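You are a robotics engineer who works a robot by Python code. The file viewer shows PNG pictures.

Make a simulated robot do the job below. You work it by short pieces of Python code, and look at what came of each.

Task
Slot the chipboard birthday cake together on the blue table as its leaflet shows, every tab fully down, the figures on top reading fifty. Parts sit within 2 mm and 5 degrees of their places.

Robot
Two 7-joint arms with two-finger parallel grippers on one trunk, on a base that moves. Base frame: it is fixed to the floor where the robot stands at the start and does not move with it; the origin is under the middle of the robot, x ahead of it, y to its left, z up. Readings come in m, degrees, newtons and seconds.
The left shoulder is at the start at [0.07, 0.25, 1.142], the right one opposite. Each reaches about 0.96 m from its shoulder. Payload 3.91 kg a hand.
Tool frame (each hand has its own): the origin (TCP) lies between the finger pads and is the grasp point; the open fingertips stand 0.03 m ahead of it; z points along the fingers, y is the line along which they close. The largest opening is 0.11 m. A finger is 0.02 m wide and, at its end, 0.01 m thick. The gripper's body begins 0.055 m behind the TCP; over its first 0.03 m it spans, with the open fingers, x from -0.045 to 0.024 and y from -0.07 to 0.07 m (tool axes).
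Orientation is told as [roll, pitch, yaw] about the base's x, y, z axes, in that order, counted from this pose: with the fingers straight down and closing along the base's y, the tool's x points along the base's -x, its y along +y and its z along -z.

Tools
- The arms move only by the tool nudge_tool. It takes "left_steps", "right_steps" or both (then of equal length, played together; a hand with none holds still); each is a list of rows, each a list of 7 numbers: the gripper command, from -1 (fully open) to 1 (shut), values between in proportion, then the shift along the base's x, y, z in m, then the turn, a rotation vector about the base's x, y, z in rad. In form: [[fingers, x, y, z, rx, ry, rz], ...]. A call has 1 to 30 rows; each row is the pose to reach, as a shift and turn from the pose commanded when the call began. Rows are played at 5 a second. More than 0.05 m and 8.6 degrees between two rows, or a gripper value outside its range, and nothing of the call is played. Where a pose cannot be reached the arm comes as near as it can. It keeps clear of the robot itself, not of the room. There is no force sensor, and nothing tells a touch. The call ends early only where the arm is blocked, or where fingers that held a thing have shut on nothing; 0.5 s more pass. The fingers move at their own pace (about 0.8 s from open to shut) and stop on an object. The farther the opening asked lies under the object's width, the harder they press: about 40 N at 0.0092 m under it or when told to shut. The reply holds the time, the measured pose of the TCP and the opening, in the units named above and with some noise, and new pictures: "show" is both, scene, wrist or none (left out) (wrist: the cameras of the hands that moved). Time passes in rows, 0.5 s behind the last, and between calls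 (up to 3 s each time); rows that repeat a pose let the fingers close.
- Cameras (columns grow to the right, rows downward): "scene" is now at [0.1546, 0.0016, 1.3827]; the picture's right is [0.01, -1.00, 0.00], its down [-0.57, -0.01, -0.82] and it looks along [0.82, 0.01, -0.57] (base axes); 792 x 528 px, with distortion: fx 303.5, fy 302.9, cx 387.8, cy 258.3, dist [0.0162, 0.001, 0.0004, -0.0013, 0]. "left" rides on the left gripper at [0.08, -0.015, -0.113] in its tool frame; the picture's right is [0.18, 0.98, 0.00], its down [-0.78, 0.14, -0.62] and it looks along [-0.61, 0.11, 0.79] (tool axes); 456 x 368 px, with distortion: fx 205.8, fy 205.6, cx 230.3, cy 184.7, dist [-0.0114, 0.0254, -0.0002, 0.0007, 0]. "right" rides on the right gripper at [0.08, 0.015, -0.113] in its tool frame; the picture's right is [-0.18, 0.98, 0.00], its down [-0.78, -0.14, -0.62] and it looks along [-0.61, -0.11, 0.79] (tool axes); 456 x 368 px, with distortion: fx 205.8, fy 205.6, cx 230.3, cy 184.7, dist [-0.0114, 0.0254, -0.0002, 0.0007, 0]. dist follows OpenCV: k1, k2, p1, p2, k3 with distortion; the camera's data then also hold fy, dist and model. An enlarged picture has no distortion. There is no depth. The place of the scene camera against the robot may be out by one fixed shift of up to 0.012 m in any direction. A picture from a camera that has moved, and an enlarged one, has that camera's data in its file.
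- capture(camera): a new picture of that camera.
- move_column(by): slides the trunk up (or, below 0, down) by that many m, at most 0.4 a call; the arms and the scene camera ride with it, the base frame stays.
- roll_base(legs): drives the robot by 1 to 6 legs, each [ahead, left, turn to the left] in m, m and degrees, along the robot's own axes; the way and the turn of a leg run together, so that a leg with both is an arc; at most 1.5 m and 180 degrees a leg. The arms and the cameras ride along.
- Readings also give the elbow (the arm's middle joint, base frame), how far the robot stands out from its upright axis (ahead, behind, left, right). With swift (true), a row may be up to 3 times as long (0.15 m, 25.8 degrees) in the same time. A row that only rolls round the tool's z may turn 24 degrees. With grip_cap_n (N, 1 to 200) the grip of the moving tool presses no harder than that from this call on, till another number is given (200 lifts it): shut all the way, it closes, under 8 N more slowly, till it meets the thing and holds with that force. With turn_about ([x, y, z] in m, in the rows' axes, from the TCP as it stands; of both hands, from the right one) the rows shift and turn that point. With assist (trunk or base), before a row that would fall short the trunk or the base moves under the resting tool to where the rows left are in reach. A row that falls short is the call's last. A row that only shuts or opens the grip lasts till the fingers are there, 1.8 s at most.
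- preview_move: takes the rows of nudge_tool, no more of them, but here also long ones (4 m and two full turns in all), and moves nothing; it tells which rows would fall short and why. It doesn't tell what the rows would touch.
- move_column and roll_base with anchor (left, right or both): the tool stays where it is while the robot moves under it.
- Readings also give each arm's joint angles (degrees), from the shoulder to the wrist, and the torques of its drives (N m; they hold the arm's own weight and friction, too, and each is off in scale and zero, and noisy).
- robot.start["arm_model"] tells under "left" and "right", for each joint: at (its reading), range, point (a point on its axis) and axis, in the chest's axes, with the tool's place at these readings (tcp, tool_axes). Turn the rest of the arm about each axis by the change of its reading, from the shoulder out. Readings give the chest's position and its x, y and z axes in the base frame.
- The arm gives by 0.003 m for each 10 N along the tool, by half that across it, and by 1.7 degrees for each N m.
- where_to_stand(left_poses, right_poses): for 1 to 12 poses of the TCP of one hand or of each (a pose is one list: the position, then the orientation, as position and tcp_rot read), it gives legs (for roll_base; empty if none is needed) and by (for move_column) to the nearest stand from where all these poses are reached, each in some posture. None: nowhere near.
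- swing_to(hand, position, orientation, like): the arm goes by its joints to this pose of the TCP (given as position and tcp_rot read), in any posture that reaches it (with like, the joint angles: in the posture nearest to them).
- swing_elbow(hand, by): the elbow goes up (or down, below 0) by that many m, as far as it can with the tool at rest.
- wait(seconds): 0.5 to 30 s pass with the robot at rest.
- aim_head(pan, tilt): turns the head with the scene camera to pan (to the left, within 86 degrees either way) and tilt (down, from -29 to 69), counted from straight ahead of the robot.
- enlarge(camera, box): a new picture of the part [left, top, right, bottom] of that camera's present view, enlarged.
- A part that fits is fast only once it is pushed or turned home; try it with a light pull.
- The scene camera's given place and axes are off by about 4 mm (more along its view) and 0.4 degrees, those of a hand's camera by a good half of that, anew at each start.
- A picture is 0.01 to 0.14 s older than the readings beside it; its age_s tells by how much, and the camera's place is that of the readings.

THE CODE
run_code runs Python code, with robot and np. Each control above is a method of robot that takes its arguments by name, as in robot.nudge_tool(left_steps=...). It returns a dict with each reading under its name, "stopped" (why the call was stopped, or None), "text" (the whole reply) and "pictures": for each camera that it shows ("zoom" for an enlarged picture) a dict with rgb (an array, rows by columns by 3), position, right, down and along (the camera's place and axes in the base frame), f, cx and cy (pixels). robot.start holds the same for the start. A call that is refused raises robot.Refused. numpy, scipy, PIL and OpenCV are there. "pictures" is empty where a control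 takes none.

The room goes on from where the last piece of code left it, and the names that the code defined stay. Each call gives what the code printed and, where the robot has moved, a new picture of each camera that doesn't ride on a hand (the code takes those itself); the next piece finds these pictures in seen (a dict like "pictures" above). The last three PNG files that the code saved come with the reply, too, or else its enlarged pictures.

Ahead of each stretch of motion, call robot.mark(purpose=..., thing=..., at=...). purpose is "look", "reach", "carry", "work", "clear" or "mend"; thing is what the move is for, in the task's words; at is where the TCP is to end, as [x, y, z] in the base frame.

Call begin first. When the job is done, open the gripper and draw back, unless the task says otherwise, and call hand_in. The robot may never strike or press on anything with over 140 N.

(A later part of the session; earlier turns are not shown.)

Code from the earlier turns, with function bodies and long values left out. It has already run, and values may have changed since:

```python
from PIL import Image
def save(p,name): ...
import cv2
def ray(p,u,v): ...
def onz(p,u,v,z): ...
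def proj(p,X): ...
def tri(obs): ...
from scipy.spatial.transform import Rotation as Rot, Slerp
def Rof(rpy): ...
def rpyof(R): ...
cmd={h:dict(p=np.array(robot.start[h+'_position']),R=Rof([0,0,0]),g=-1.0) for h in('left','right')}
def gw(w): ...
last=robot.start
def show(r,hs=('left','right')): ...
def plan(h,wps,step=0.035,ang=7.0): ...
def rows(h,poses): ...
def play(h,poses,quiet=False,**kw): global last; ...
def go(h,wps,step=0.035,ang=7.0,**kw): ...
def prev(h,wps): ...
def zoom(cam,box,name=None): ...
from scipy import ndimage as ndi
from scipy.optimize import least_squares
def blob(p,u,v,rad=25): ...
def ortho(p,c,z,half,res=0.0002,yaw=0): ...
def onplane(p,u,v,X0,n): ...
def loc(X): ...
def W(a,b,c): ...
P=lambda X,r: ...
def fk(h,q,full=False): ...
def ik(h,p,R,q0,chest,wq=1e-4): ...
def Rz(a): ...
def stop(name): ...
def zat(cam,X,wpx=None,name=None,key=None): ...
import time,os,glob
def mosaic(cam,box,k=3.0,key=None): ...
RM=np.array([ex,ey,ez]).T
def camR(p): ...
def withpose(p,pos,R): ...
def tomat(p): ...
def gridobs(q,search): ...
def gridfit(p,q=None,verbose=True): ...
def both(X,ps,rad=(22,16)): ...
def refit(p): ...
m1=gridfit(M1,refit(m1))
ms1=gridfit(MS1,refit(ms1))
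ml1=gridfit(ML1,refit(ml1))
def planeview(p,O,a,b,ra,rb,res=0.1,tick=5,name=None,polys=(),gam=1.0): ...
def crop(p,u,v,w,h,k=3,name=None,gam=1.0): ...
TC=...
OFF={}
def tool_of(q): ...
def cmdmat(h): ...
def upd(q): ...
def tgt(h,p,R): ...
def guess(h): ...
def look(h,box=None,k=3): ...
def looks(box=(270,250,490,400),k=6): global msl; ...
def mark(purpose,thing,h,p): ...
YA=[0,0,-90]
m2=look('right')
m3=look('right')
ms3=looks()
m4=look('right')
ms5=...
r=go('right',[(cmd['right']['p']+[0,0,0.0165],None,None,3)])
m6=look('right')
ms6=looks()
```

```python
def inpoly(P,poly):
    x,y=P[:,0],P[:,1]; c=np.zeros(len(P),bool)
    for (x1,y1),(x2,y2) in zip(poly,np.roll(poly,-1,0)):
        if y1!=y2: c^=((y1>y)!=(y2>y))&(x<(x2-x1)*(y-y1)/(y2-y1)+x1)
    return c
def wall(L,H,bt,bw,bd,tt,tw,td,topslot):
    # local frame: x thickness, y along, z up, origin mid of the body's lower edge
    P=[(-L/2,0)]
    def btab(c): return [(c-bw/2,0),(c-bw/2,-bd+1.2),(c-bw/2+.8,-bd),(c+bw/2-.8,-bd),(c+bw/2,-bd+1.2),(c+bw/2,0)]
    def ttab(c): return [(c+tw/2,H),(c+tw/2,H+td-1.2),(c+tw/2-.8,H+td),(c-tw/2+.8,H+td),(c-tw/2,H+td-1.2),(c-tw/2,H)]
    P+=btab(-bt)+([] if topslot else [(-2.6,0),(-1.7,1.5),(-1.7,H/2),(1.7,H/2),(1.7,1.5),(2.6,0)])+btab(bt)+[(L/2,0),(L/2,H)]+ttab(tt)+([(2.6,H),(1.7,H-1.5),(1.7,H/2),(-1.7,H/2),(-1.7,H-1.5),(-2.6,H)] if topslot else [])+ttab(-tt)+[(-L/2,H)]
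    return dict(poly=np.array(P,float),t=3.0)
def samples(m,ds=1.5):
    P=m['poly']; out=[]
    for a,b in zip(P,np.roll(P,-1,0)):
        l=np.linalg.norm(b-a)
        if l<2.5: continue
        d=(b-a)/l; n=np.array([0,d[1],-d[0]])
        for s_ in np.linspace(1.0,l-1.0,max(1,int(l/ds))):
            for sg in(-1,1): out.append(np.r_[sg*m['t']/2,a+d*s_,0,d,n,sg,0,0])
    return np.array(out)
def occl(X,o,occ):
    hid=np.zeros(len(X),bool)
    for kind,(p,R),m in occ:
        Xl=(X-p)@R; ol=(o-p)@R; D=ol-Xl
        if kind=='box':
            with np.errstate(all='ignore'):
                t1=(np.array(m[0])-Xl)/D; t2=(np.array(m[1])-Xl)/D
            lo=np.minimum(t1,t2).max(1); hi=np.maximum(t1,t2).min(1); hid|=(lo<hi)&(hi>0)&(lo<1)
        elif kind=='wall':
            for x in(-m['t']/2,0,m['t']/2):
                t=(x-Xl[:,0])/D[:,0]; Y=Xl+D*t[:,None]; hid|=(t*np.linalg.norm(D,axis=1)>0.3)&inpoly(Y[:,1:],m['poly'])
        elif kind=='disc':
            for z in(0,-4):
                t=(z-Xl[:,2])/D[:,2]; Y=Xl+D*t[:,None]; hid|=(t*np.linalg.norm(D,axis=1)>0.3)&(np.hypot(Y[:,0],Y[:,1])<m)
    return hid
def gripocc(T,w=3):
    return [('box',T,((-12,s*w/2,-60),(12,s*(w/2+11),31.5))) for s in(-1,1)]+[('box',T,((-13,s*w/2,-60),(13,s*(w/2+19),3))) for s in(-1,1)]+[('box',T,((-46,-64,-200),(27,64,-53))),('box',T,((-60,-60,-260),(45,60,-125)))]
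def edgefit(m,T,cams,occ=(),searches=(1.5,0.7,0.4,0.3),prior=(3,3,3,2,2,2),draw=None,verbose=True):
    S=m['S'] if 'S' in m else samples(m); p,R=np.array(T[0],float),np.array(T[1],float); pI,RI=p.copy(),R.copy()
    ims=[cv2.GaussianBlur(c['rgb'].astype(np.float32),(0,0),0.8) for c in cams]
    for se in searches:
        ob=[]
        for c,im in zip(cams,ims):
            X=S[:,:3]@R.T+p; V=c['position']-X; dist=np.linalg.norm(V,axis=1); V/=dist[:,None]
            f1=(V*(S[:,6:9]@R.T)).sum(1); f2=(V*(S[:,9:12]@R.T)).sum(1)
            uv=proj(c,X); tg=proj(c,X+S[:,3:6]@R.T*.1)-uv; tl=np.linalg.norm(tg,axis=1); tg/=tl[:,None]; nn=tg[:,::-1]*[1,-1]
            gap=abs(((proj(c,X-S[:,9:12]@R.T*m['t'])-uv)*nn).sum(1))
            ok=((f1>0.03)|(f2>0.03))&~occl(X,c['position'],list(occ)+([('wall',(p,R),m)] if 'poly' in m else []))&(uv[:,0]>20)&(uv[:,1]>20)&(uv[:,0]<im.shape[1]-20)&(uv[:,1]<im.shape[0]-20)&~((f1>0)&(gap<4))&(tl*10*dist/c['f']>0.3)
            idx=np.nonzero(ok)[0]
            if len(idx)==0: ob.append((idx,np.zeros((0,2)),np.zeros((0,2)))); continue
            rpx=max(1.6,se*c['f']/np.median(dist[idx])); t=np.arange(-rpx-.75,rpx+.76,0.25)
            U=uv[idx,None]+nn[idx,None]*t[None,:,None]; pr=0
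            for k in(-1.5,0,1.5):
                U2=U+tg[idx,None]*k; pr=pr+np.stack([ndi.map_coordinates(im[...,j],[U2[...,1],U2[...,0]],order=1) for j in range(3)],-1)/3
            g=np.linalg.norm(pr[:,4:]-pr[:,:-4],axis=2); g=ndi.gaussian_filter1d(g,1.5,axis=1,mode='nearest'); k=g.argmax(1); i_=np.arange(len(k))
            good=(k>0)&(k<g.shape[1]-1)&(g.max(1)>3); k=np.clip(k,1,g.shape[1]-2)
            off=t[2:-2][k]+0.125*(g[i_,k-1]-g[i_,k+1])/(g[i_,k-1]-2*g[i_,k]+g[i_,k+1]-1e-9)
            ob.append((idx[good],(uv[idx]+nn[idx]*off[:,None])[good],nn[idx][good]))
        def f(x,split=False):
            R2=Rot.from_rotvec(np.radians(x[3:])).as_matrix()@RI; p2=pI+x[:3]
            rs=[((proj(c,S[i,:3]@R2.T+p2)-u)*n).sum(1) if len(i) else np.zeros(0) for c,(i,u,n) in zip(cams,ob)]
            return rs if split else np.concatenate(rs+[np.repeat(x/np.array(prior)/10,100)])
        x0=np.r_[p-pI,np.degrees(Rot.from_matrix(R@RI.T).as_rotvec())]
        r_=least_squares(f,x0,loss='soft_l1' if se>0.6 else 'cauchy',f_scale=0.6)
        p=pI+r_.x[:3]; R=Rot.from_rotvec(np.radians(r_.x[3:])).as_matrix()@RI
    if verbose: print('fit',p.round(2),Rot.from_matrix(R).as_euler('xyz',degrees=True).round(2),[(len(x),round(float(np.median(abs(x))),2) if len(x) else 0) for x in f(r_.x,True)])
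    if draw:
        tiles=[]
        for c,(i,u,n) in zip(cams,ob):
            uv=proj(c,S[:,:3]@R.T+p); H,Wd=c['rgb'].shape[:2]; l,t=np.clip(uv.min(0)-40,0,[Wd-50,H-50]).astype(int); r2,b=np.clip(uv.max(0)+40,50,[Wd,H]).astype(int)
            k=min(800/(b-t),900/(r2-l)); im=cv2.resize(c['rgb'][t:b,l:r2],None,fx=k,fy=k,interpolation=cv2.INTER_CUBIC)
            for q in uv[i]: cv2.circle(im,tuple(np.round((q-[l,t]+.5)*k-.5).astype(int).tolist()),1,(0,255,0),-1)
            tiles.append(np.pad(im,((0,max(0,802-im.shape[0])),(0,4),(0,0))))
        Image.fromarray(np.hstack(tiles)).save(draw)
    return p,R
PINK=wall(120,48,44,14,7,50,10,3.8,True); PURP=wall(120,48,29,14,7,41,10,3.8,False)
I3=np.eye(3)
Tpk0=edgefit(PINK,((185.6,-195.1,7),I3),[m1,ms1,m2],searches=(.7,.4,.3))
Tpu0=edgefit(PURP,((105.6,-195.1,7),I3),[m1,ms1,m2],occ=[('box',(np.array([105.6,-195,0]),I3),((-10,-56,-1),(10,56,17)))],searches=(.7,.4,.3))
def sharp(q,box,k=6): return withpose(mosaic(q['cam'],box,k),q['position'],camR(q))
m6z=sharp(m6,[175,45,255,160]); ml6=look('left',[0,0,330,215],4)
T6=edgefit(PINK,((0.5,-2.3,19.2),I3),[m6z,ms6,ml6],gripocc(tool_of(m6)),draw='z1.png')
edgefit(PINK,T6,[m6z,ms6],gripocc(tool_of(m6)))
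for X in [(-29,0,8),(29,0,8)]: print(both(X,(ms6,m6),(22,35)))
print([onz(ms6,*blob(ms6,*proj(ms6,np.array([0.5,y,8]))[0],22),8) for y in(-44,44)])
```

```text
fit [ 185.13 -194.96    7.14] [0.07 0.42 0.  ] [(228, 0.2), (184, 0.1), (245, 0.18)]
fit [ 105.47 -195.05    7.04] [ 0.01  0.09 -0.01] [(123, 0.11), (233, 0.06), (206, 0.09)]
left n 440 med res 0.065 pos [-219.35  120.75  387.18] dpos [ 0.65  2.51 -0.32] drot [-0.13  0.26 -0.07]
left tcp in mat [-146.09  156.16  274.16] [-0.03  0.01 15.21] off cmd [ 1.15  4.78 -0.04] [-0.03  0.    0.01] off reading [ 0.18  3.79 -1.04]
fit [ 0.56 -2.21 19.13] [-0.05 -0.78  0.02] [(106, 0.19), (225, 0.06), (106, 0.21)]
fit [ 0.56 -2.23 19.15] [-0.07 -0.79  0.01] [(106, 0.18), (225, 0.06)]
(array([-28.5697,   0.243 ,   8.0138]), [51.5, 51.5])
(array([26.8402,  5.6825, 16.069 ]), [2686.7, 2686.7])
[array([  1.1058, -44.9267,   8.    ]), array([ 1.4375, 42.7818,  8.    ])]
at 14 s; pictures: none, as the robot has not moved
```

View /workdir/runs/start0/z1.png

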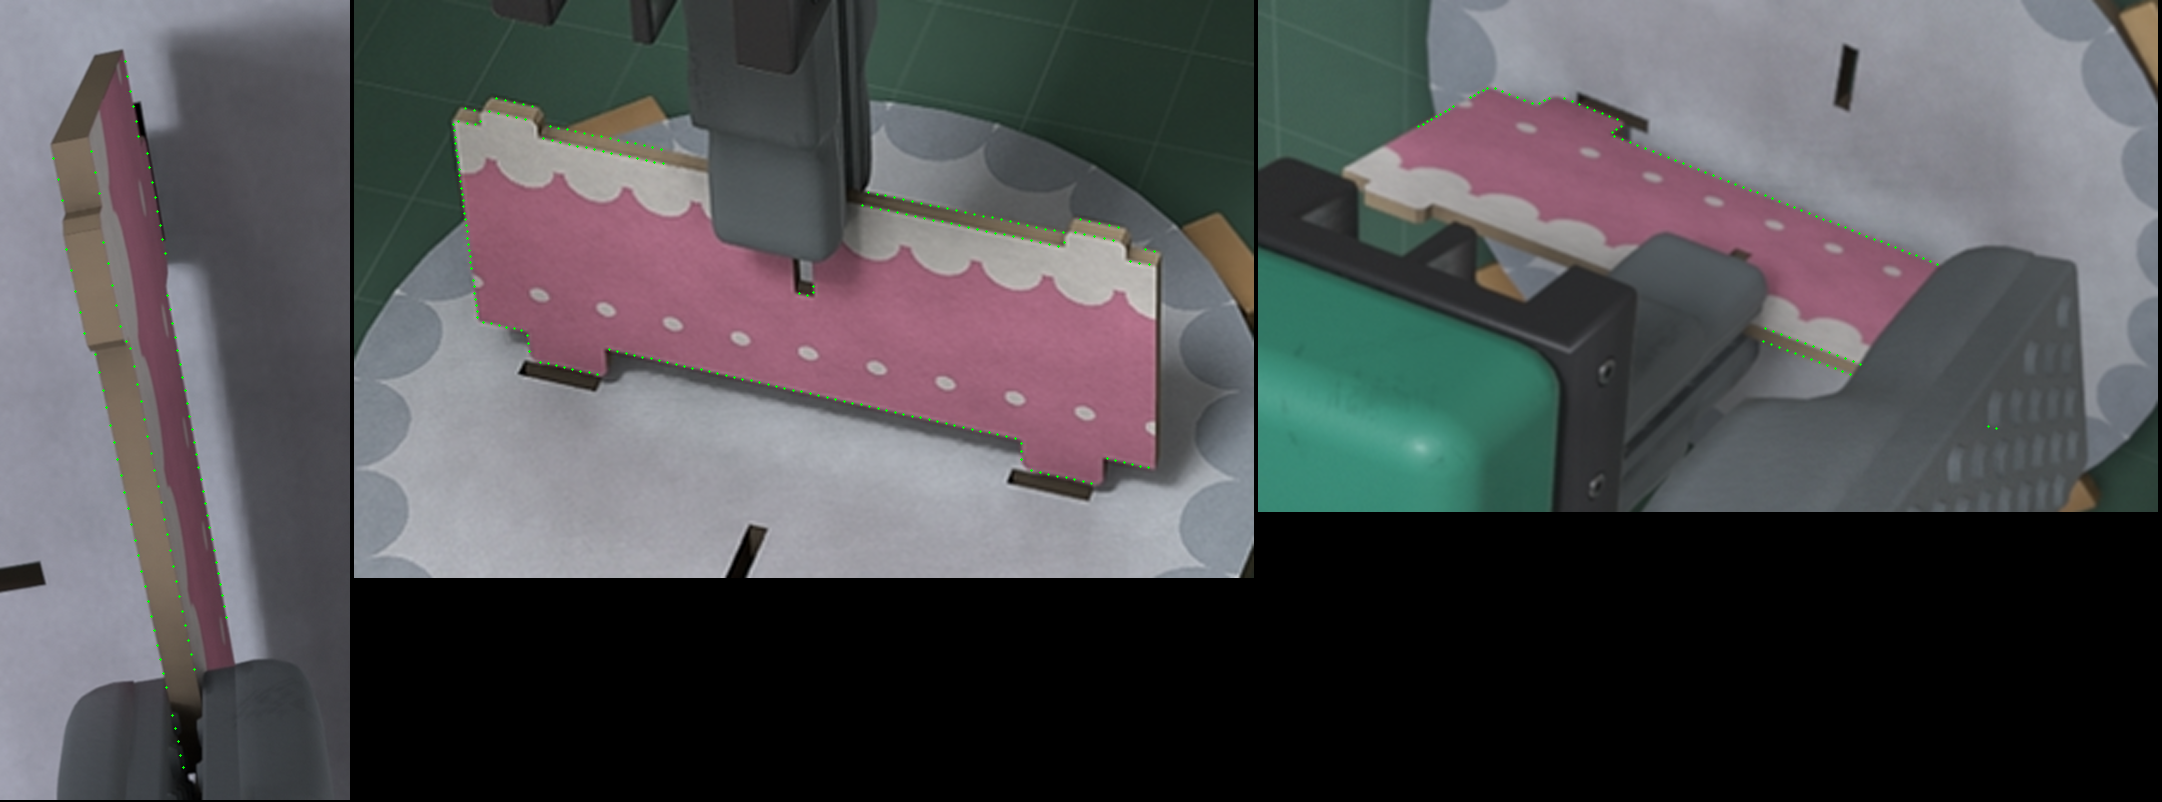

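```python
def disc(slots,rad=None):
    out=[]
    for cx,cy,lx,ly in slots:
        for s_ in(-1,1):
            for t in np.linspace(-lx/2+.9,lx/2-.9,max(3,int(lx))): out.append([cx+t,cy+s_*ly/2,0,1,0,0,0,0,-1,0,0,1])
            for t in np.linspace(-ly/2+.9,ly/2-.9,max(3,int(ly))): out.append([cx+s_*lx/2,cy+t,0,0,1,0,0,0,-1,0,0,1])
    if rad:
        for a in np.arange(0,2*np.pi,0.05): out.append([rad*np.cos(a),rad*np.sin(a),0,-np.sin(a),np.cos(a),0,0,0,-1,0,0,1])
    return dict(S=np.array(out,float),t=4.0)
BASE=disc([(0,44,3.4,14.4),(0,-44,3.4,14.4),(29,0,14.4,3.4),(-29,0,14.4,3.4)])
flat=(3,3,.01,.01,.01,2)
Tb0=edgefit(BASE,((0.5,0,8),I3),[ms1,ml1],gripocc(tool_of(ml1),110),prior=flat)
m6w=sharp(m6,[160,45,270,160])
Tb=edgefit(BASE,((0.5,0,8),I3),[ms6,m6w],gripocc(tool_of(m6))+[('wall',T6,PINK)],prior=flat)
Tb=edgefit(BASE,((0.5,0,8),I3),[ms6],gripocc(tool_of(m6))+[('wall',T6,PINK)],prior=flat)
Tb=edgefit(BASE,((0.5,0,8),I3),[m6w],gripocc(tool_of(m6))+[('wall',T6,PINK)],prior=flat)
print(os.getcwd(),len(os.listdir('.')))
```

```text
fit [0.58 0.04 8.  ] [ 0.    0.   -0.02] [(136, 0.12), (102, 0.44)]
fit [0.54 0.19 8.  ] [0.   0.   0.02] [(102, 0.12), (69, 0.5)]
fit [0.61 0.2  8.  ] [-0.   -0.   -0.01] [(102, 0.11)]
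fit [0.26 0.18 8.  ] [ 0.   -0.    0.07] [(74, 0.48)]
/workdir/runs/start0 10
at 14 s; pictures: 188_zoom.png, 189_zoom.png, 190_zoom.png
```

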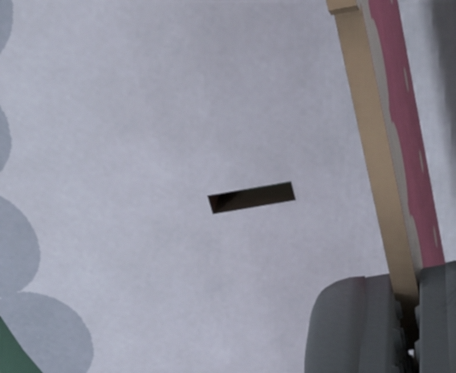

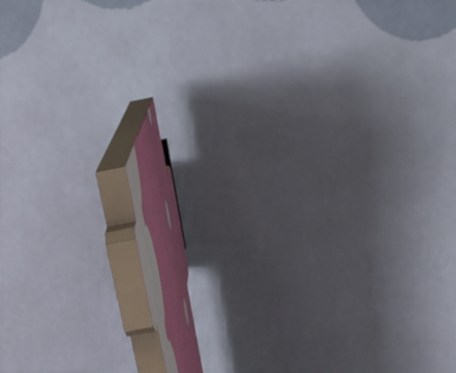

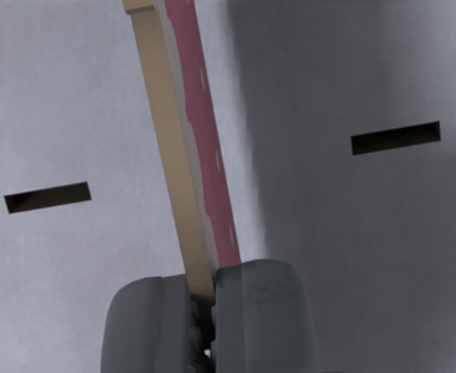

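```python
Tb=edgefit(BASE,((0.3,0,8.3),I3),[ms6,m6w],gripocc(tool_of(m6))+[('wall',T6,PINK)],prior=(3,3,3,.01,.01,2))
def align(h,To,Tg,tcp=None):
    """new commanded pose that takes the held thing from To to Tg (mat frame)"""
    pc,Rc=cmdmat(h); pt=pc+OFF[h]['p'] if tcp is None else tcp; dR=np.array(Tg[1])@To[1].T
    pn=np.array(Tg[0],float)+dR@(pt-To[0])
    return cmd[h]['p']+RM@(pn-pt)/1000, RM@dR@Rc
def rel(Ta,Tb_): return Ta[1].T@(Tb_[0]-Ta[0]),Ta[1].T@Tb_[1]
def comp(Ta,Tr): return Ta[0]+Ta[1]@Tr[0],Ta[1]@Tr[1]
def shrink(name,w=1500):
    im=Image.open(name)
    if im.width>w: im.resize((w,int(im.height*w/im.width)),Image.LANCZOS).save(name)
held={'right':rel(tool_of(m6),T6)}; print(held)
def measure(m,name,occ=(),hb=(160,45,270,160),sb=(270,250,490,400),draw='z1.png',**kw):
    global mh,mhz,msn
    stop(name); mh=look('right'); mhz=sharp(mh,list(hb)); msn=looks(sb)
    T=edgefit(m,comp(tool_of(mh),held['right']),[mhz,msn],gripocc(tool_of(mh),max(3,last['right_gripper_width']*1000))+list(occ),draw=draw,**kw)
    held['right']=rel(tool_of(mh),T); print('in hand',held['right'][0].round(2)); 
    if draw: shrink(draw)
    return T
mark('carry','pink wall','right',(0.3,2,87))
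r=go('right',[(*align('right',T6,(Tb[0]+[0,0,8.5],Tb[1])),None,2)])
T7=measure(PINK,'pink 1mm')
```

```text
fit [0.51 0.2  8.09] [ 0.   -0.    0.03] [(102, 0.16), (69, 0.46)]
{'right': (array([-1.8213,  1.0138, 70.9916]), array([[-0.0031,  1.    ,  0.0025],
       [ 0.9998,  0.0031, -0.0178],
       [-0.0178,  0.0025, -0.9998]]))}
t 15.0 stopped None chest [0.0039, 0.0013, 1.1388]
  right [0.66, 0.0651, 0.9015] [-0.7, -0.1, -105.2] w 0.0019 | cmd [0.6605 0.0664 0.9004] [  -0.8    0.1 -105.3] 
     q [83.7, 3.5, -86.8, 66.2, -96.4, 90.1, -12.3] tq [28.01, -1.21, 7.88, 1.19, -0.35, -0.06, 0.04] elb [0.4711, -0.2556, 1.097]
right n 289 med res 0.055 pos [ 17.76  80.11 200.36] dpos [ 0.69 -3.89  0.66] drot [-0.08  0.03  0.  ]
right tcp in mat [ 1.81  0.95 87.82] [ -0.86  -0.17 -89.9 ] off cmd [-0.27 -2.43  0.77] [-0.31  0.06  0.22] off reading [-0.14 -1.02 -0.28]
scene n 746 med res 0.049 pos [-474.96 -188.5   576.91] dpos [-6.4   1.93 10.11] drot [-0.03 -0.    0.02]
fit [ 1.72 -1.01 16.82] [-0.31 -0.1  -0.09] [(103, 0.19), (226, 0.06)]
in hand [-1.75  0.97 71.  ]
at 15 s; pictures: scene, z1.png
```

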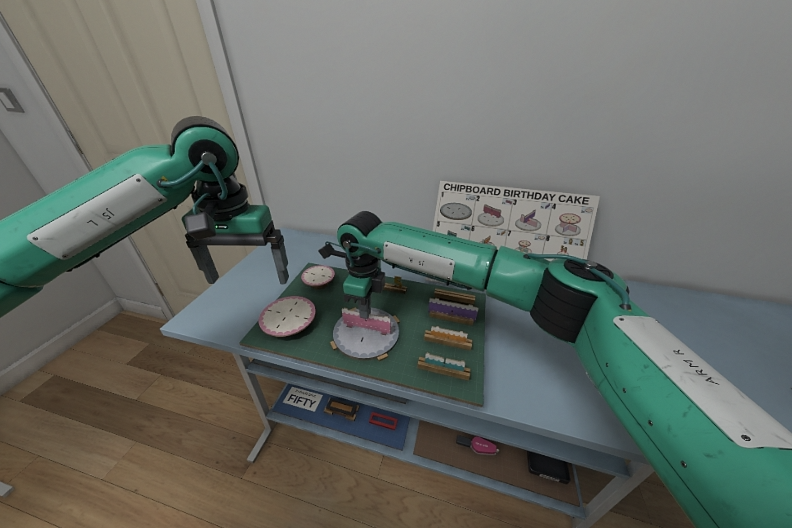

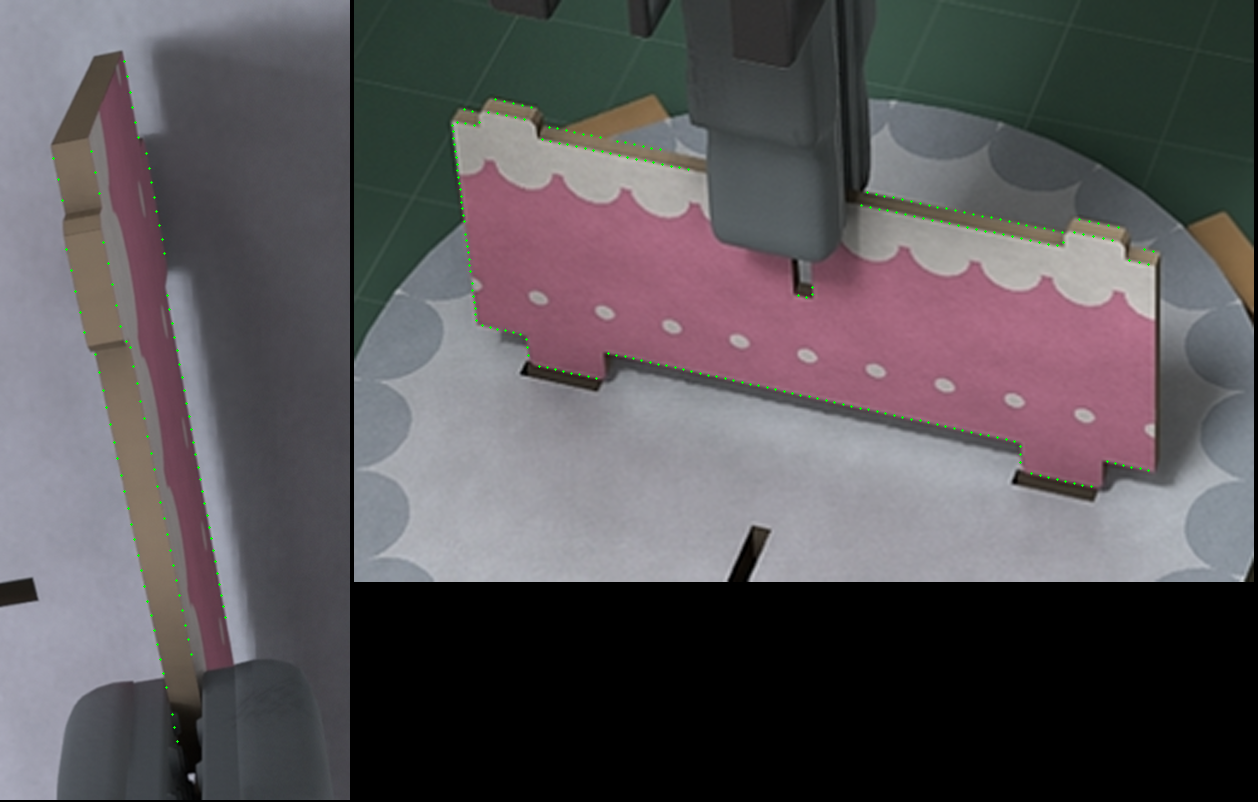

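```python
Tb=(np.array([0.4,0.2,8.1]),I3)
r=go('right',[(*align('right',T7,(Tb[0]+[0,0,7.5],Tb[1])),None,2)])
T8=measure(PINK,'pink 0.5mm')
```

```text
t 15.5 stopped None chest [0.0039, 0.0011, 1.1388]
  right [0.6597, 0.0667, 0.8997] [-0.8, 0.3, -105.2] w 0.0019 | cmd [0.6596 0.0675 0.8992] [  -0.9    0.4 -105.2] 
     q [83.6, 3.7, -86.7, 66.5, -96.4, 89.8, -12.2] tq [27.74, -1.16, 8.18, 1.08, -0.38, 0.04, 0.0] elb [0.4666, -0.2562, 1.0931]
right n 286 med res 0.058 pos [ 17.76  80.14 200.45] dpos [ 1.95 -2.79  0.05] drot [-0.07 -0.01  0.03]
right tcp in mat [ 1.59  1.82 87.35] [ -0.99   0.26 -89.87] off cmd [ 0.7  -2.38  1.51] [-0.19  0.08  0.16] off reading [ 0.35 -1.61  1.05]
scene n 746 med res 0.051 pos [-475.06 -188.67  576.93] dpos [-6.55  1.95 10.13] drot [-0.04 -0.01  0.02]
fit [ 1.29  0.38 16.24] [ 0.12  0.07 -0.06] [(104, 0.24), (228, 0.06)]
in hand [-1.76  0.92 71.1 ]
at 16 s; pictures: scene, z1.png
```

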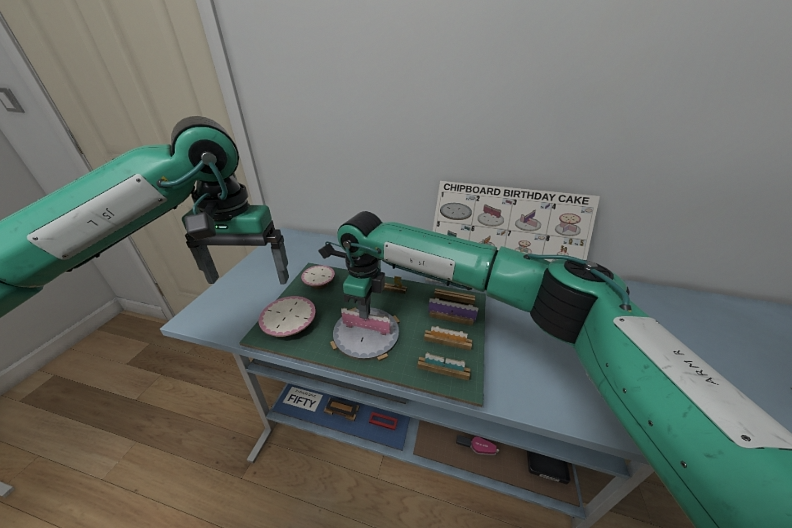

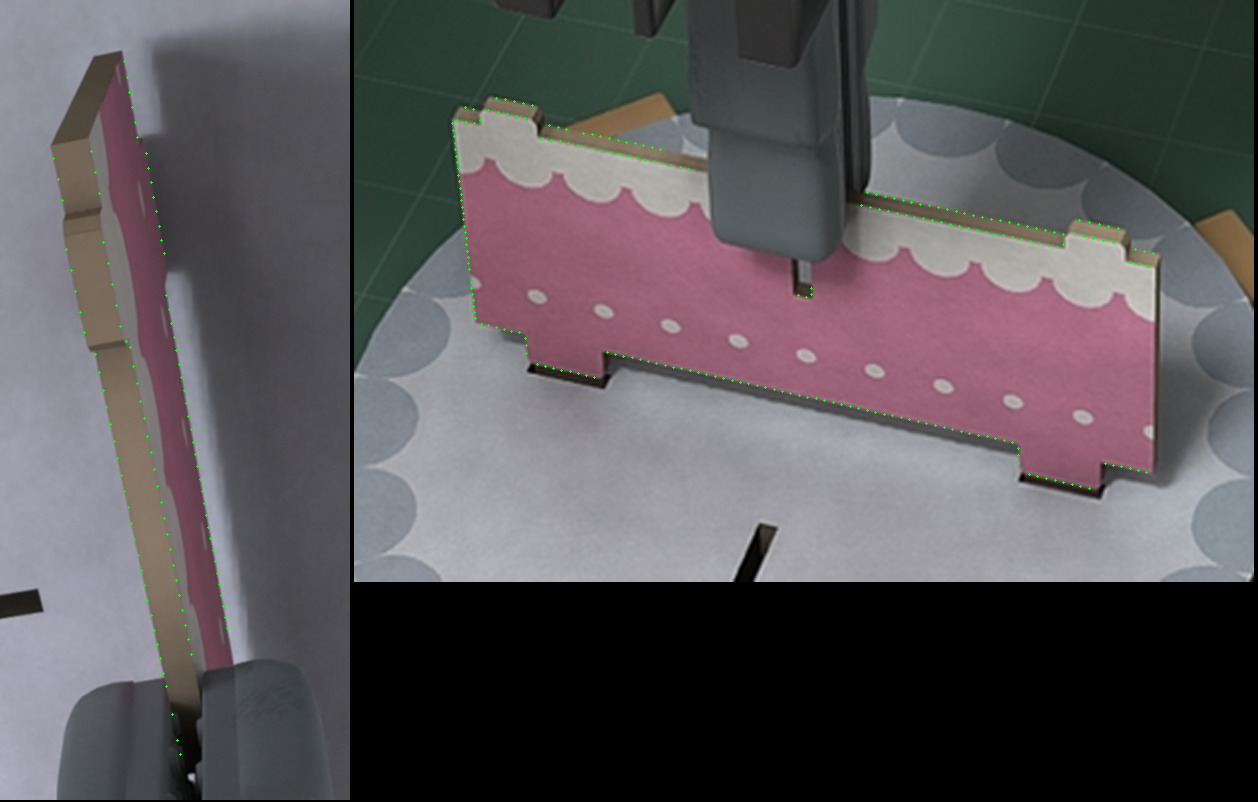

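```python
def dm(h,d): return cmd[h]['p']+RM@np.array(d,float)/1000
mark('work','pink wall','right',(0.5,2,79))
r=go('right',[(dm('right',(-0.4,0,-2.4)),None,None,2),(dm('right',(-2.2,0,-3.0)),None,None,3)])
T9=measure(PINK,'pink slide')
```

```text
t 16.8 stopped None chest [0.0041, 0.001, 1.1388]
  right [0.6575, 0.0667, 0.8975] [-0.5, 0.2, -105.2] w 0.0021 | cmd [0.6574 0.0681 0.8962] [  -0.9    0.4 -105.2] 
     q [83.4, 3.7, -87.0, 66.9, -96.8, 89.5, -11.7] tq [27.5, -2.99, 8.9, 2.14, 0.42, 0.07, -0.05] elb [0.4689, -0.2578, 1.093]
right n 267 med res 0.057 pos [ 15.05  81.12 196.41] dpos [ 1.15 -3.47 -0.19] drot [-0.16  0.11  0.1 ]
right tcp in mat [-0.59  2.54 83.42] [ -0.72   0.13 -89.87] off cmd [ 0.73 -1.66  0.58] [-0.32 -0.18  0.16] off reading [ 0.29 -0.31 -0.68]
scene n 736 med res 0.050 pos [-474.81 -188.9   576.89] dpos [-6.51  1.77 10.09] drot [-0.03 -0.01  0.02]
fit [ 0.07  0.86 12.35] [-0.07 -0.97 -0.09] [(104, 0.3), (214, 0.06)]
in hand [-1.84  1.55 71.05]
at 17 s; pictures: scene, z1.png
```

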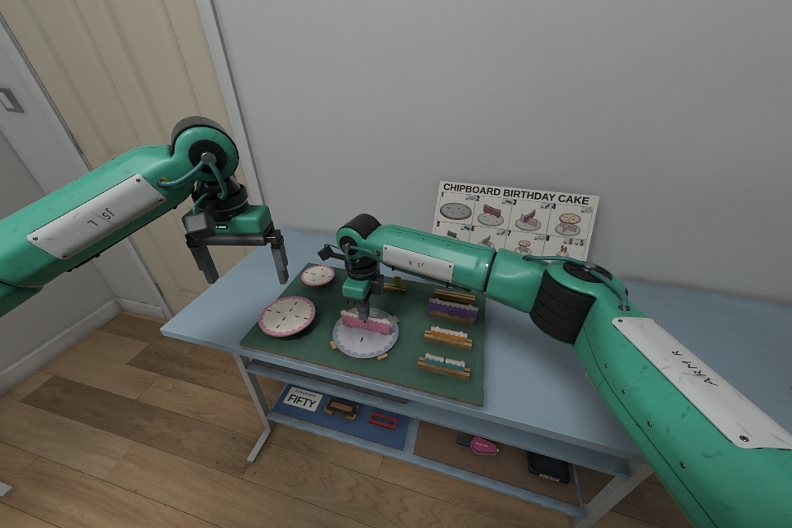

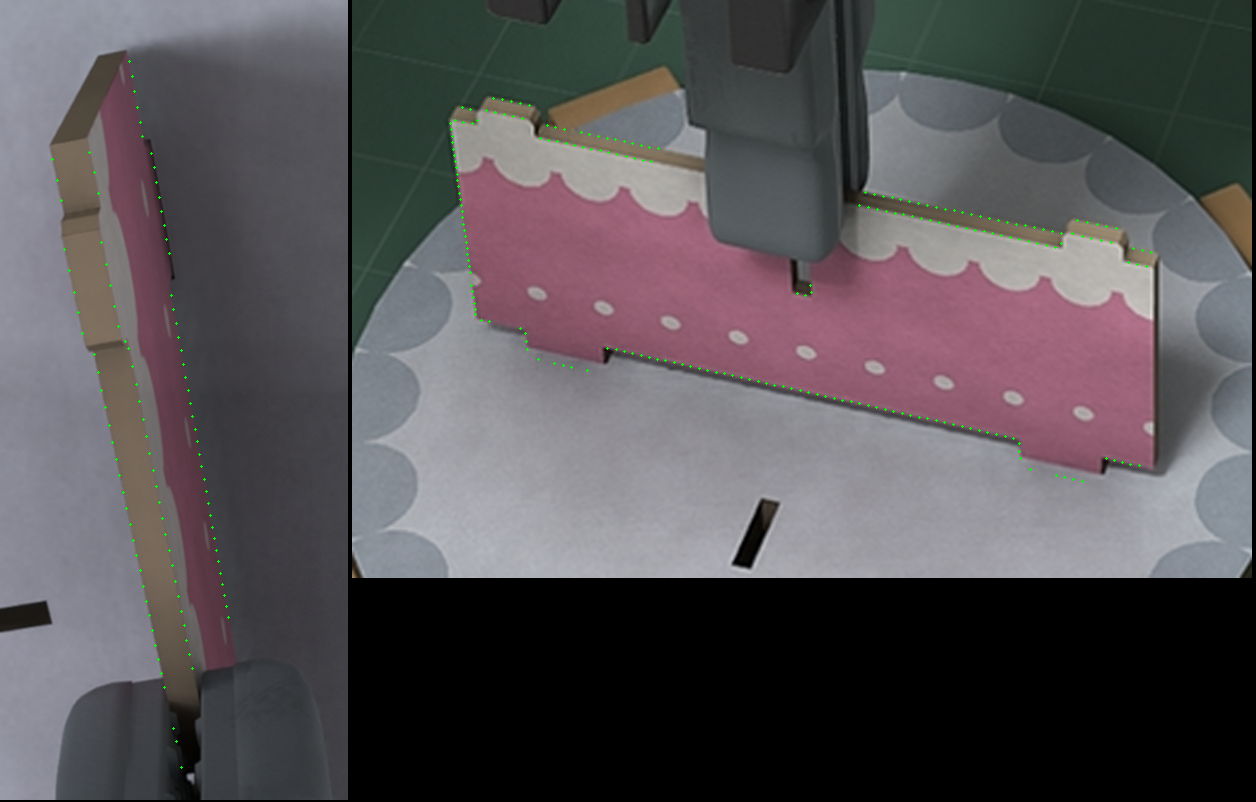

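```python
r=go('right',[(dm('right',(1.0,-0.4,-3)),None,None,1),(dm('right',(1.3,-0.4,-8.5)),None,None,3)])
OB=[('disc',Tb,79)]
T10=measure(PINK,'pink press',occ=OB)
```

```text
t 17.8 stopped None chest [0.0049, 0.0018, 1.1393]
  right [0.6567, 0.0653, 0.8922] [-0.6, 0.2, -105.2] w 0.0021 | cmd [0.6586 0.0674 0.8877] [  -0.9    0.4 -105.2] 
     q [83.0, 3.6, -87.1, 66.3, -96.9, 89.2, -12.2] tq [22.2, -1.27, 5.81, 0.49, -0.1, -0.2, -0.17] elb [0.4672, -0.2528, 1.0919]
right n 261 med res 0.050 pos [ 15.45  80.81 192.07] dpos [ 0.62 -2.28 -0.03] drot [-0.09 -0.02  0.06]
right tcp in mat [-0.38  2.35 79.02] [ -0.82   0.19 -89.86] off cmd [-0.37 -1.46  4.68] [-0.26 -0.08  0.17] off reading [0.9  1.05 0.22]
scene n 735 med res 0.052 pos [-475.85 -188.93  577.17] dpos [-6.27  1.98  9.97] drot [-0.04  0.    0.02]
fit [0.05 0.7  8.01] [-0.05 -0.74 -0.1 ] [(97, 0.27), (204, 0.07)]
in hand [-1.88  1.45 70.99]
at 18 s; pictures: scene, z1.png
```

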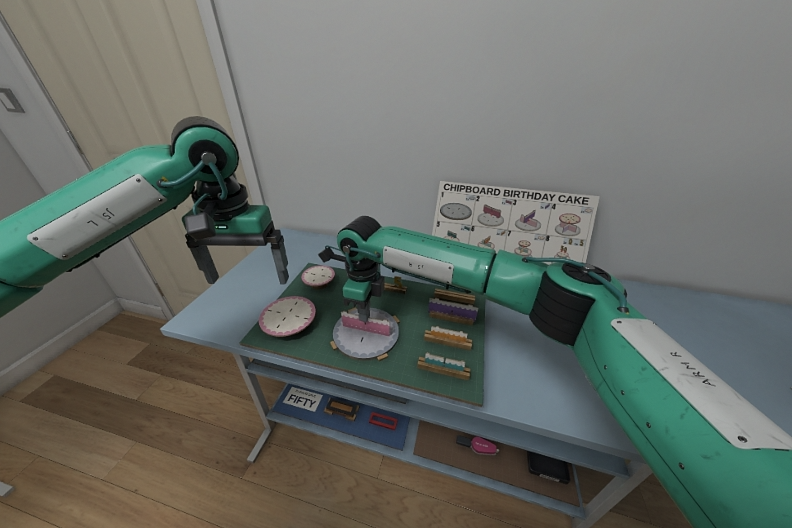

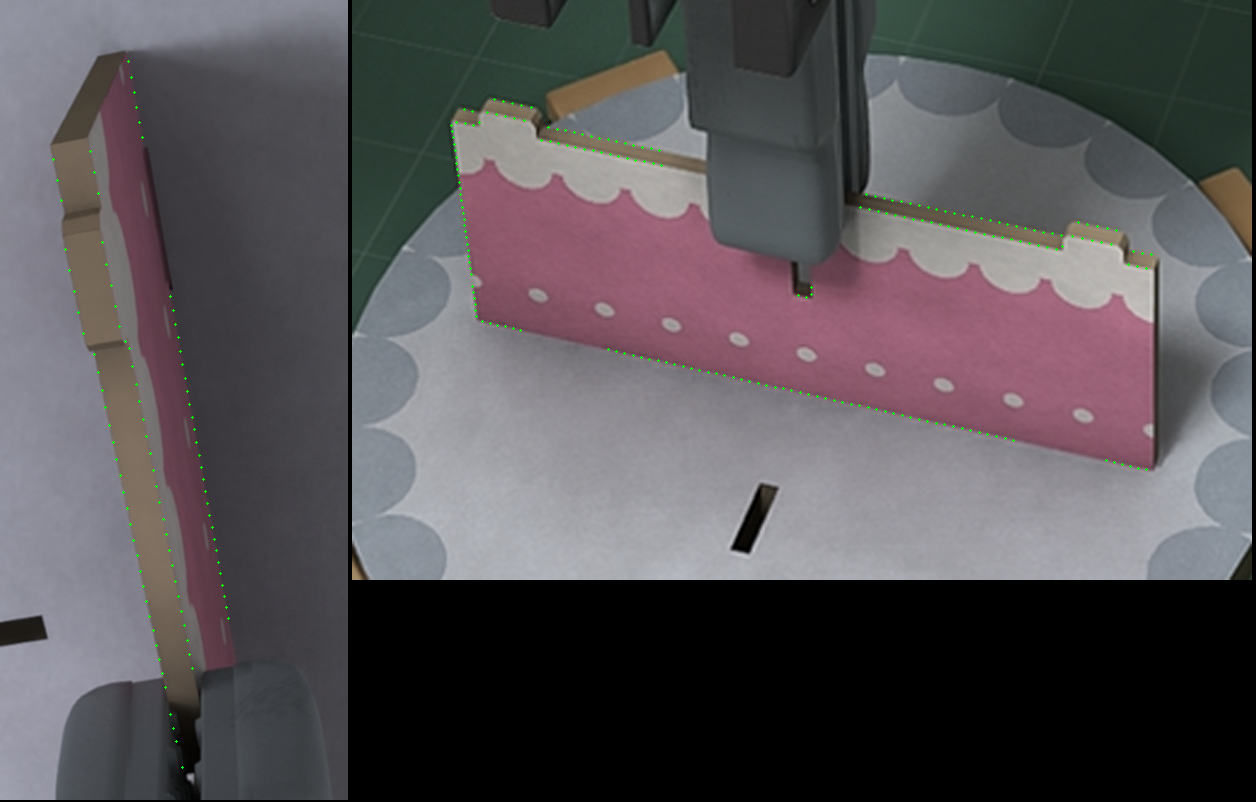

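```python
r=go('right',[(dm('right',(0.5,0,5.2)),None,None,2)])
T11=measure(PINK,'pink pull',occ=OB)
edgefit(BASE,Tb,[msn,mhz],gripocc(tool_of(mh))+[('wall',T11,PINK)],prior=(3,3,3,.01,.01,2));
```

```text
t 18.5 stopped None chest [0.0056, 0.0014, 1.1387]
  right [0.6571, 0.0654, 0.8924] [-0.8, 0.2, -105.0] w 0.0021 | cmd [0.6591 0.0673 0.8929] [  -0.9    0.4 -105.2] 
     q [83.1, 3.6, -87.0, 66.4, -96.7, 89.3, -12.2] tq [28.59, -1.4, 8.78, 1.13, -0.14, -0.08, -0.01] elb [0.4672, -0.2528, 1.0919]
right n 261 med res 0.053 pos [ 16.03  81.05 191.99] dpos [ 1.23 -2.13 -0.31] drot [-0.14 -0.09  0.15]
right tcp in mat [-0.01  2.5  79.04] [ -0.96   0.15 -89.81] off cmd [-0.49 -1.3  -0.5 ] [-0.29  0.06  0.22] off reading [0.92 1.   0.04]
scene n 731 med res 0.050 pos [-474.89 -188.92  576.7 ] dpos [-6.61  1.43 10.1 ] drot [-0.01 -0.01  0.02]
fit [0.15 0.8  8.04] [-0.08 -0.47 -0.03] [(97, 0.26), (203, 0.09)]
in hand [-1.89  1.35 70.98]
fit [0.36 0.53 7.97] [-0.  0.  0.] [(62, 0.12), (73, 0.4)]
at 19 s; pictures: scene, z1.png
```

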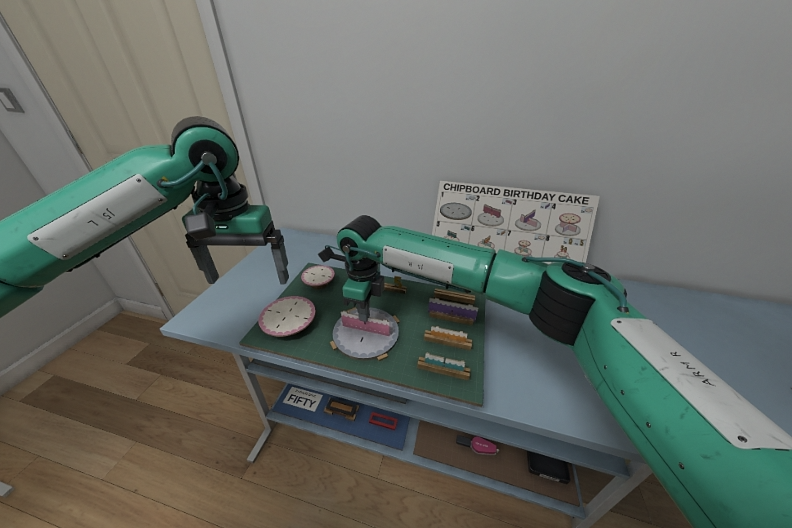

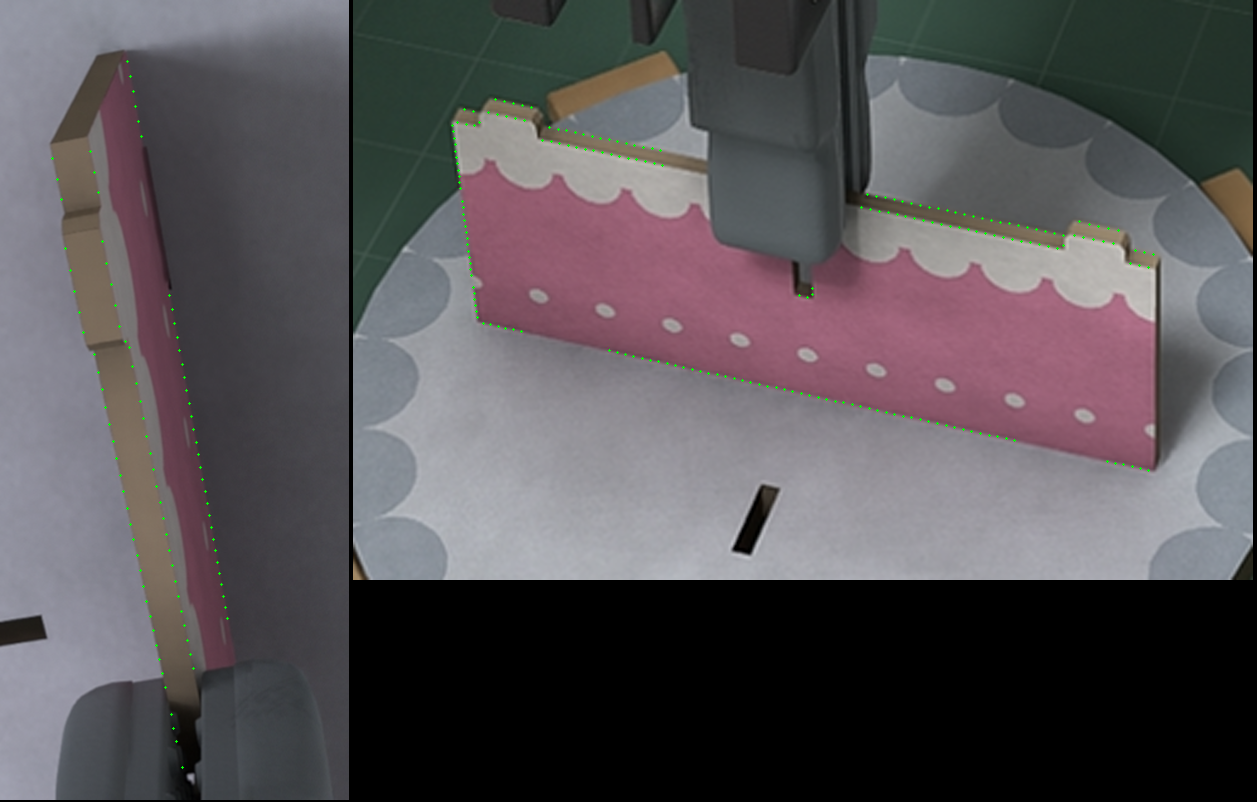

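```python
def setoff(h,p,rv): OFF[h]=dict(p=np.array(p,float),R=Rot.from_rotvec(np.radians(rv)).as_matrix())
mark('clear','pink wall','right',(0,2,115))
r=go('right',[(None,None,gw(0.02),1),(dm('right',(0,0,12)),None,None,1),(dm('right',(2,-4,36)),None,None,1)],quiet=True)
setoff('right',(-0.3,-1.7,1.1),(-0.15,0.15,0.25))
mark('reach','purple wall','right',(105.5,-211,57))
r=go('right',[(*tgt('right',(20,-35,125),YA),None,1),(*tgt('right',(92,-190,125),YA),None,4),(*tgt('right',(105,-211,105),YA),None,1),(*tgt('right',(105.3,-211,66),YA),gw(0.016),2),(*tgt('right',(105.3,-211,57),YA),None,1)])
stop('at purple'); mh=look('right'); save(mh,'z2.png'); msn=looks(); ml=look('left',[0,0,330,215],4)
Tpk=edgefit(PINK,T11,[msn,ml],OB+gripocc(tool_of(ml),110),draw='z1.png'); shrink('z1.png')
Tb=edgefit(BASE,Tb,[msn,ml],gripocc(tool_of(ml),110)+[('wall',Tpk,PINK)],prior=(3,3,.01,.01,.01,2))
Tg=edgefit(PINK,Tpk0,[m4],gripocc(tool_of(m4)),prior=(3,.3,.1,.1,2,2)); print(rel(tool_of(m4),Tg))
```

```text
t 22.0 stopped None chest [0.0051, -0.0003, 1.1381]
  right [0.7055, -0.1663, 0.8688] [0.1, 0.2, -105.6] w 0.0172 | cmd [ 0.7046 -0.166   0.8693] [   0.1    0.2 -105.4] 
     q [81.1, 28.0, -86.7, 74.2, -97.6, 86.5, -28.3] tq [26.52, 0.16, 8.93, 0.72, -0.32, -0.04, -0.04] elb [0.4293, -0.4195, 1.083]
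right n 233 med res 0.027 pos [ 120.35 -132.88  169.07] dpos [-0.02 -2.98 -0.13] drot [ 0.06 -0.03  0.12]
right tcp in mat [ 105.74 -211.12   55.71] [  0.04   0.26 -90.21] off cmd [ 0.14 -1.82 -0.19] [0.11 0.11 0.04] off reading [-0.79 -1.71  0.31]
scene n 844 med res 0.051 pos [-474.63 -189.88  576.9 ] dpos [-6.31  1.83 10.  ] drot [-0.03 -0.    0.03]
left n 574 med res 0.065 pos [-218.78  119.97  386.81] dpos [1.94 1.4  0.11] drot [-0.07  0.3  -0.25]
left tcp in mat [-145.51  155.37  273.79] [-0.01  0.01 15.18] off cmd [ 1.73  3.99 -0.41] [-0.01  0.01 -0.02] off reading [ 1.96  3.54 -0.41]
fit [0.05 0.66 8.12] [0.06 0.12 0.1 ] [(253, 0.03), (206, 0.06)]
fit [0.24 0.53 8.1 ] [0.   0.   0.02] [(62, 0.06), (55, 0.33)]
fit [ 185.07 -194.97    7.14] [ 0.07  0.67 -0.05] [(91, 0.15)]
(array([-0.5411, -0.4658, 50.971 ]), array([[ 0.0038,  1.    , -0.0008],
       [ 0.9999, -0.0038,  0.0168],
       [ 0.0168, -0.0009, -0.9999]]))
at 22 s; pictures: scene, z2.png, z1.png
```

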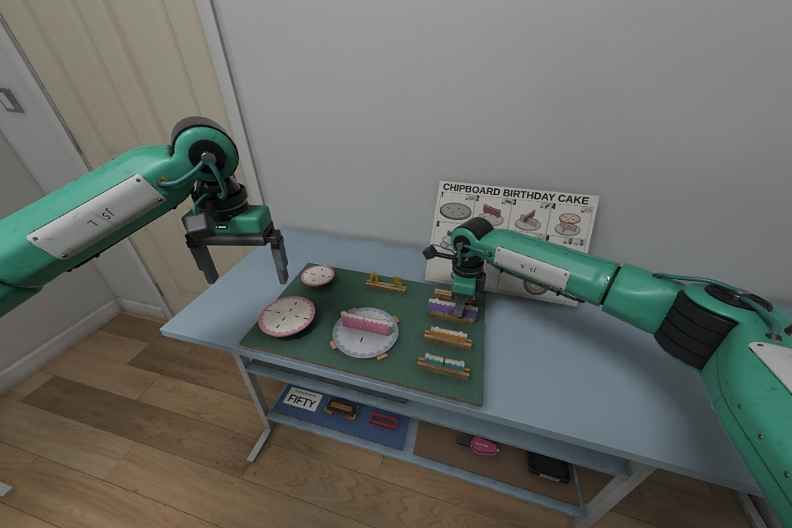

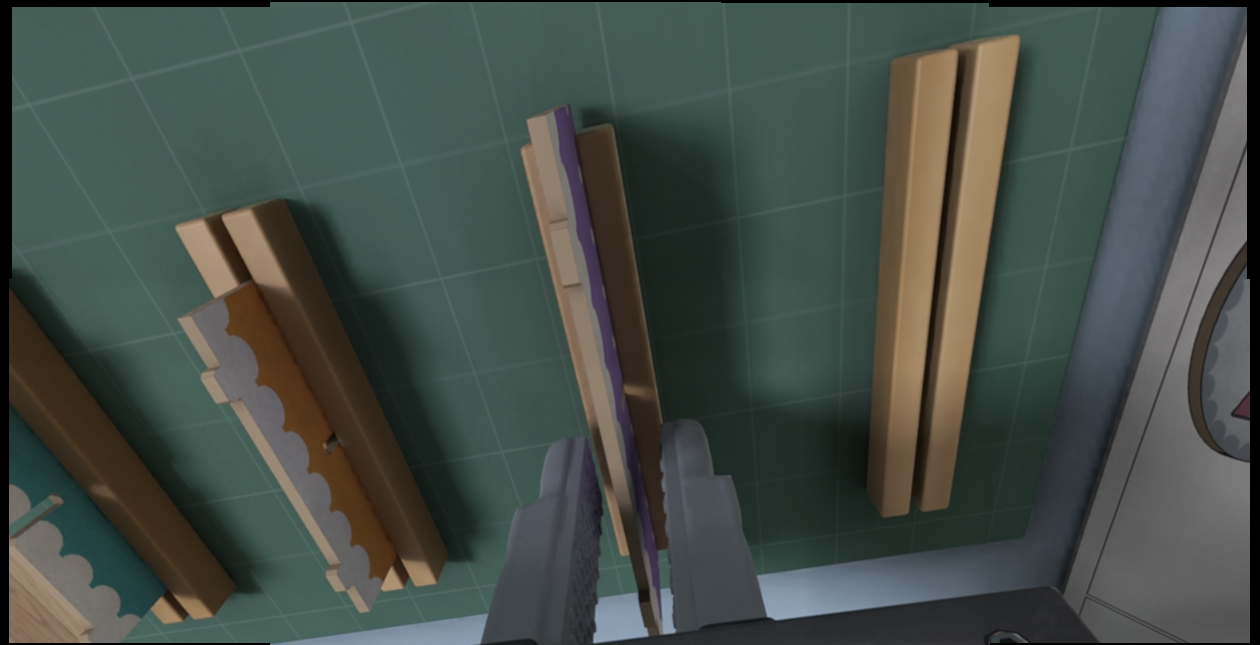

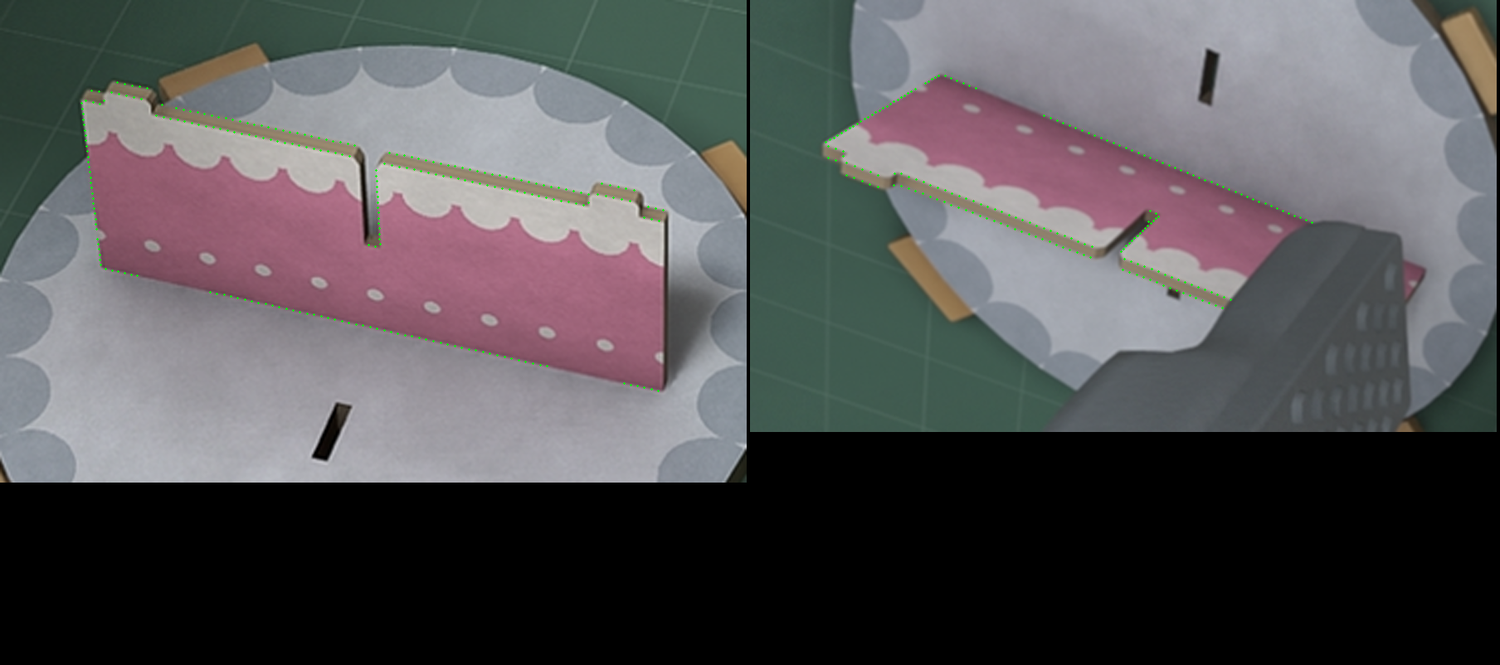

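```python
held['right']=rel(tool_of(mh),Tpu0); print(held['right'][0])
r=go('right',[(None,None,1.0,1),(None,None,1.0,2)])
mark('carry','purple wall','right',(16,0.5,57))
r=go('right',[(dm('right',(0,0,4)),None,None,2),(dm('right',(0,0,24)),None,None,4)])
Tp=measure(PURP,'purple lifted',hb=(165,25,245,160))
```

```text
[15.8577 -0.3607 48.7395]
t 23.0 stopped None chest [0.005, -0.0002, 1.1381]
  right [0.7033, -0.1667, 0.8678] [0.0, 0.2, -105.5] w 0.0024 | cmd [ 0.7046 -0.166   0.8693] [   0.1    0.2 -105.4] 
     q [81.1, 27.9, -86.7, 74.1, -97.5, 86.6, -28.3] tq [27.8, -0.02, 9.59, 1.29, -0.45, -0.03, -0.08] elb [0.4296, -0.4188, 1.0857]
t 24.7 stopped None chest [0.0051, -0.0002, 1.1381]
  right [0.7033, -0.166, 0.8937] [0.0, 0.2, -105.6] w 0.0024 | cmd [ 0.7046 -0.166   0.8933] [   0.1    0.2 -105.4] 
     q [82.9, 28.3, -85.9, 74.9, -96.4, 88.6, -28.0] tq [27.15, -0.06, 8.76, 0.37, -0.33, 0.09, -0.1] elb [0.4289, -0.4238, 1.0953]
right n 264 med res 0.030 pos [ 119.76 -133.29  193.42] dpos [-0.47 -3.87 -1.88] drot [ 0.04 -0.22  0.2 ]
right tcp in mat [ 105.2  -211.59   80.09] [  0.05   0.23 -90.19] off cmd [-0.4  -2.29  0.19] [0.08 0.1  0.06] off reading [ 0.87 -1.89 -0.21]
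scene n 841 med res 0.051 pos [-474.89 -189.84  576.92] dpos [-6.54  1.77 10.02] drot [-0.03 -0.01  0.03]
fit [ 105.7  -196.03   32.18] [ 0.07 -0.27 -0.33] [(142, 0.17), (214, 0.19)]
in hand [15.36  0.41 47.98]
at 25 s; pictures: scene, z1.png
```

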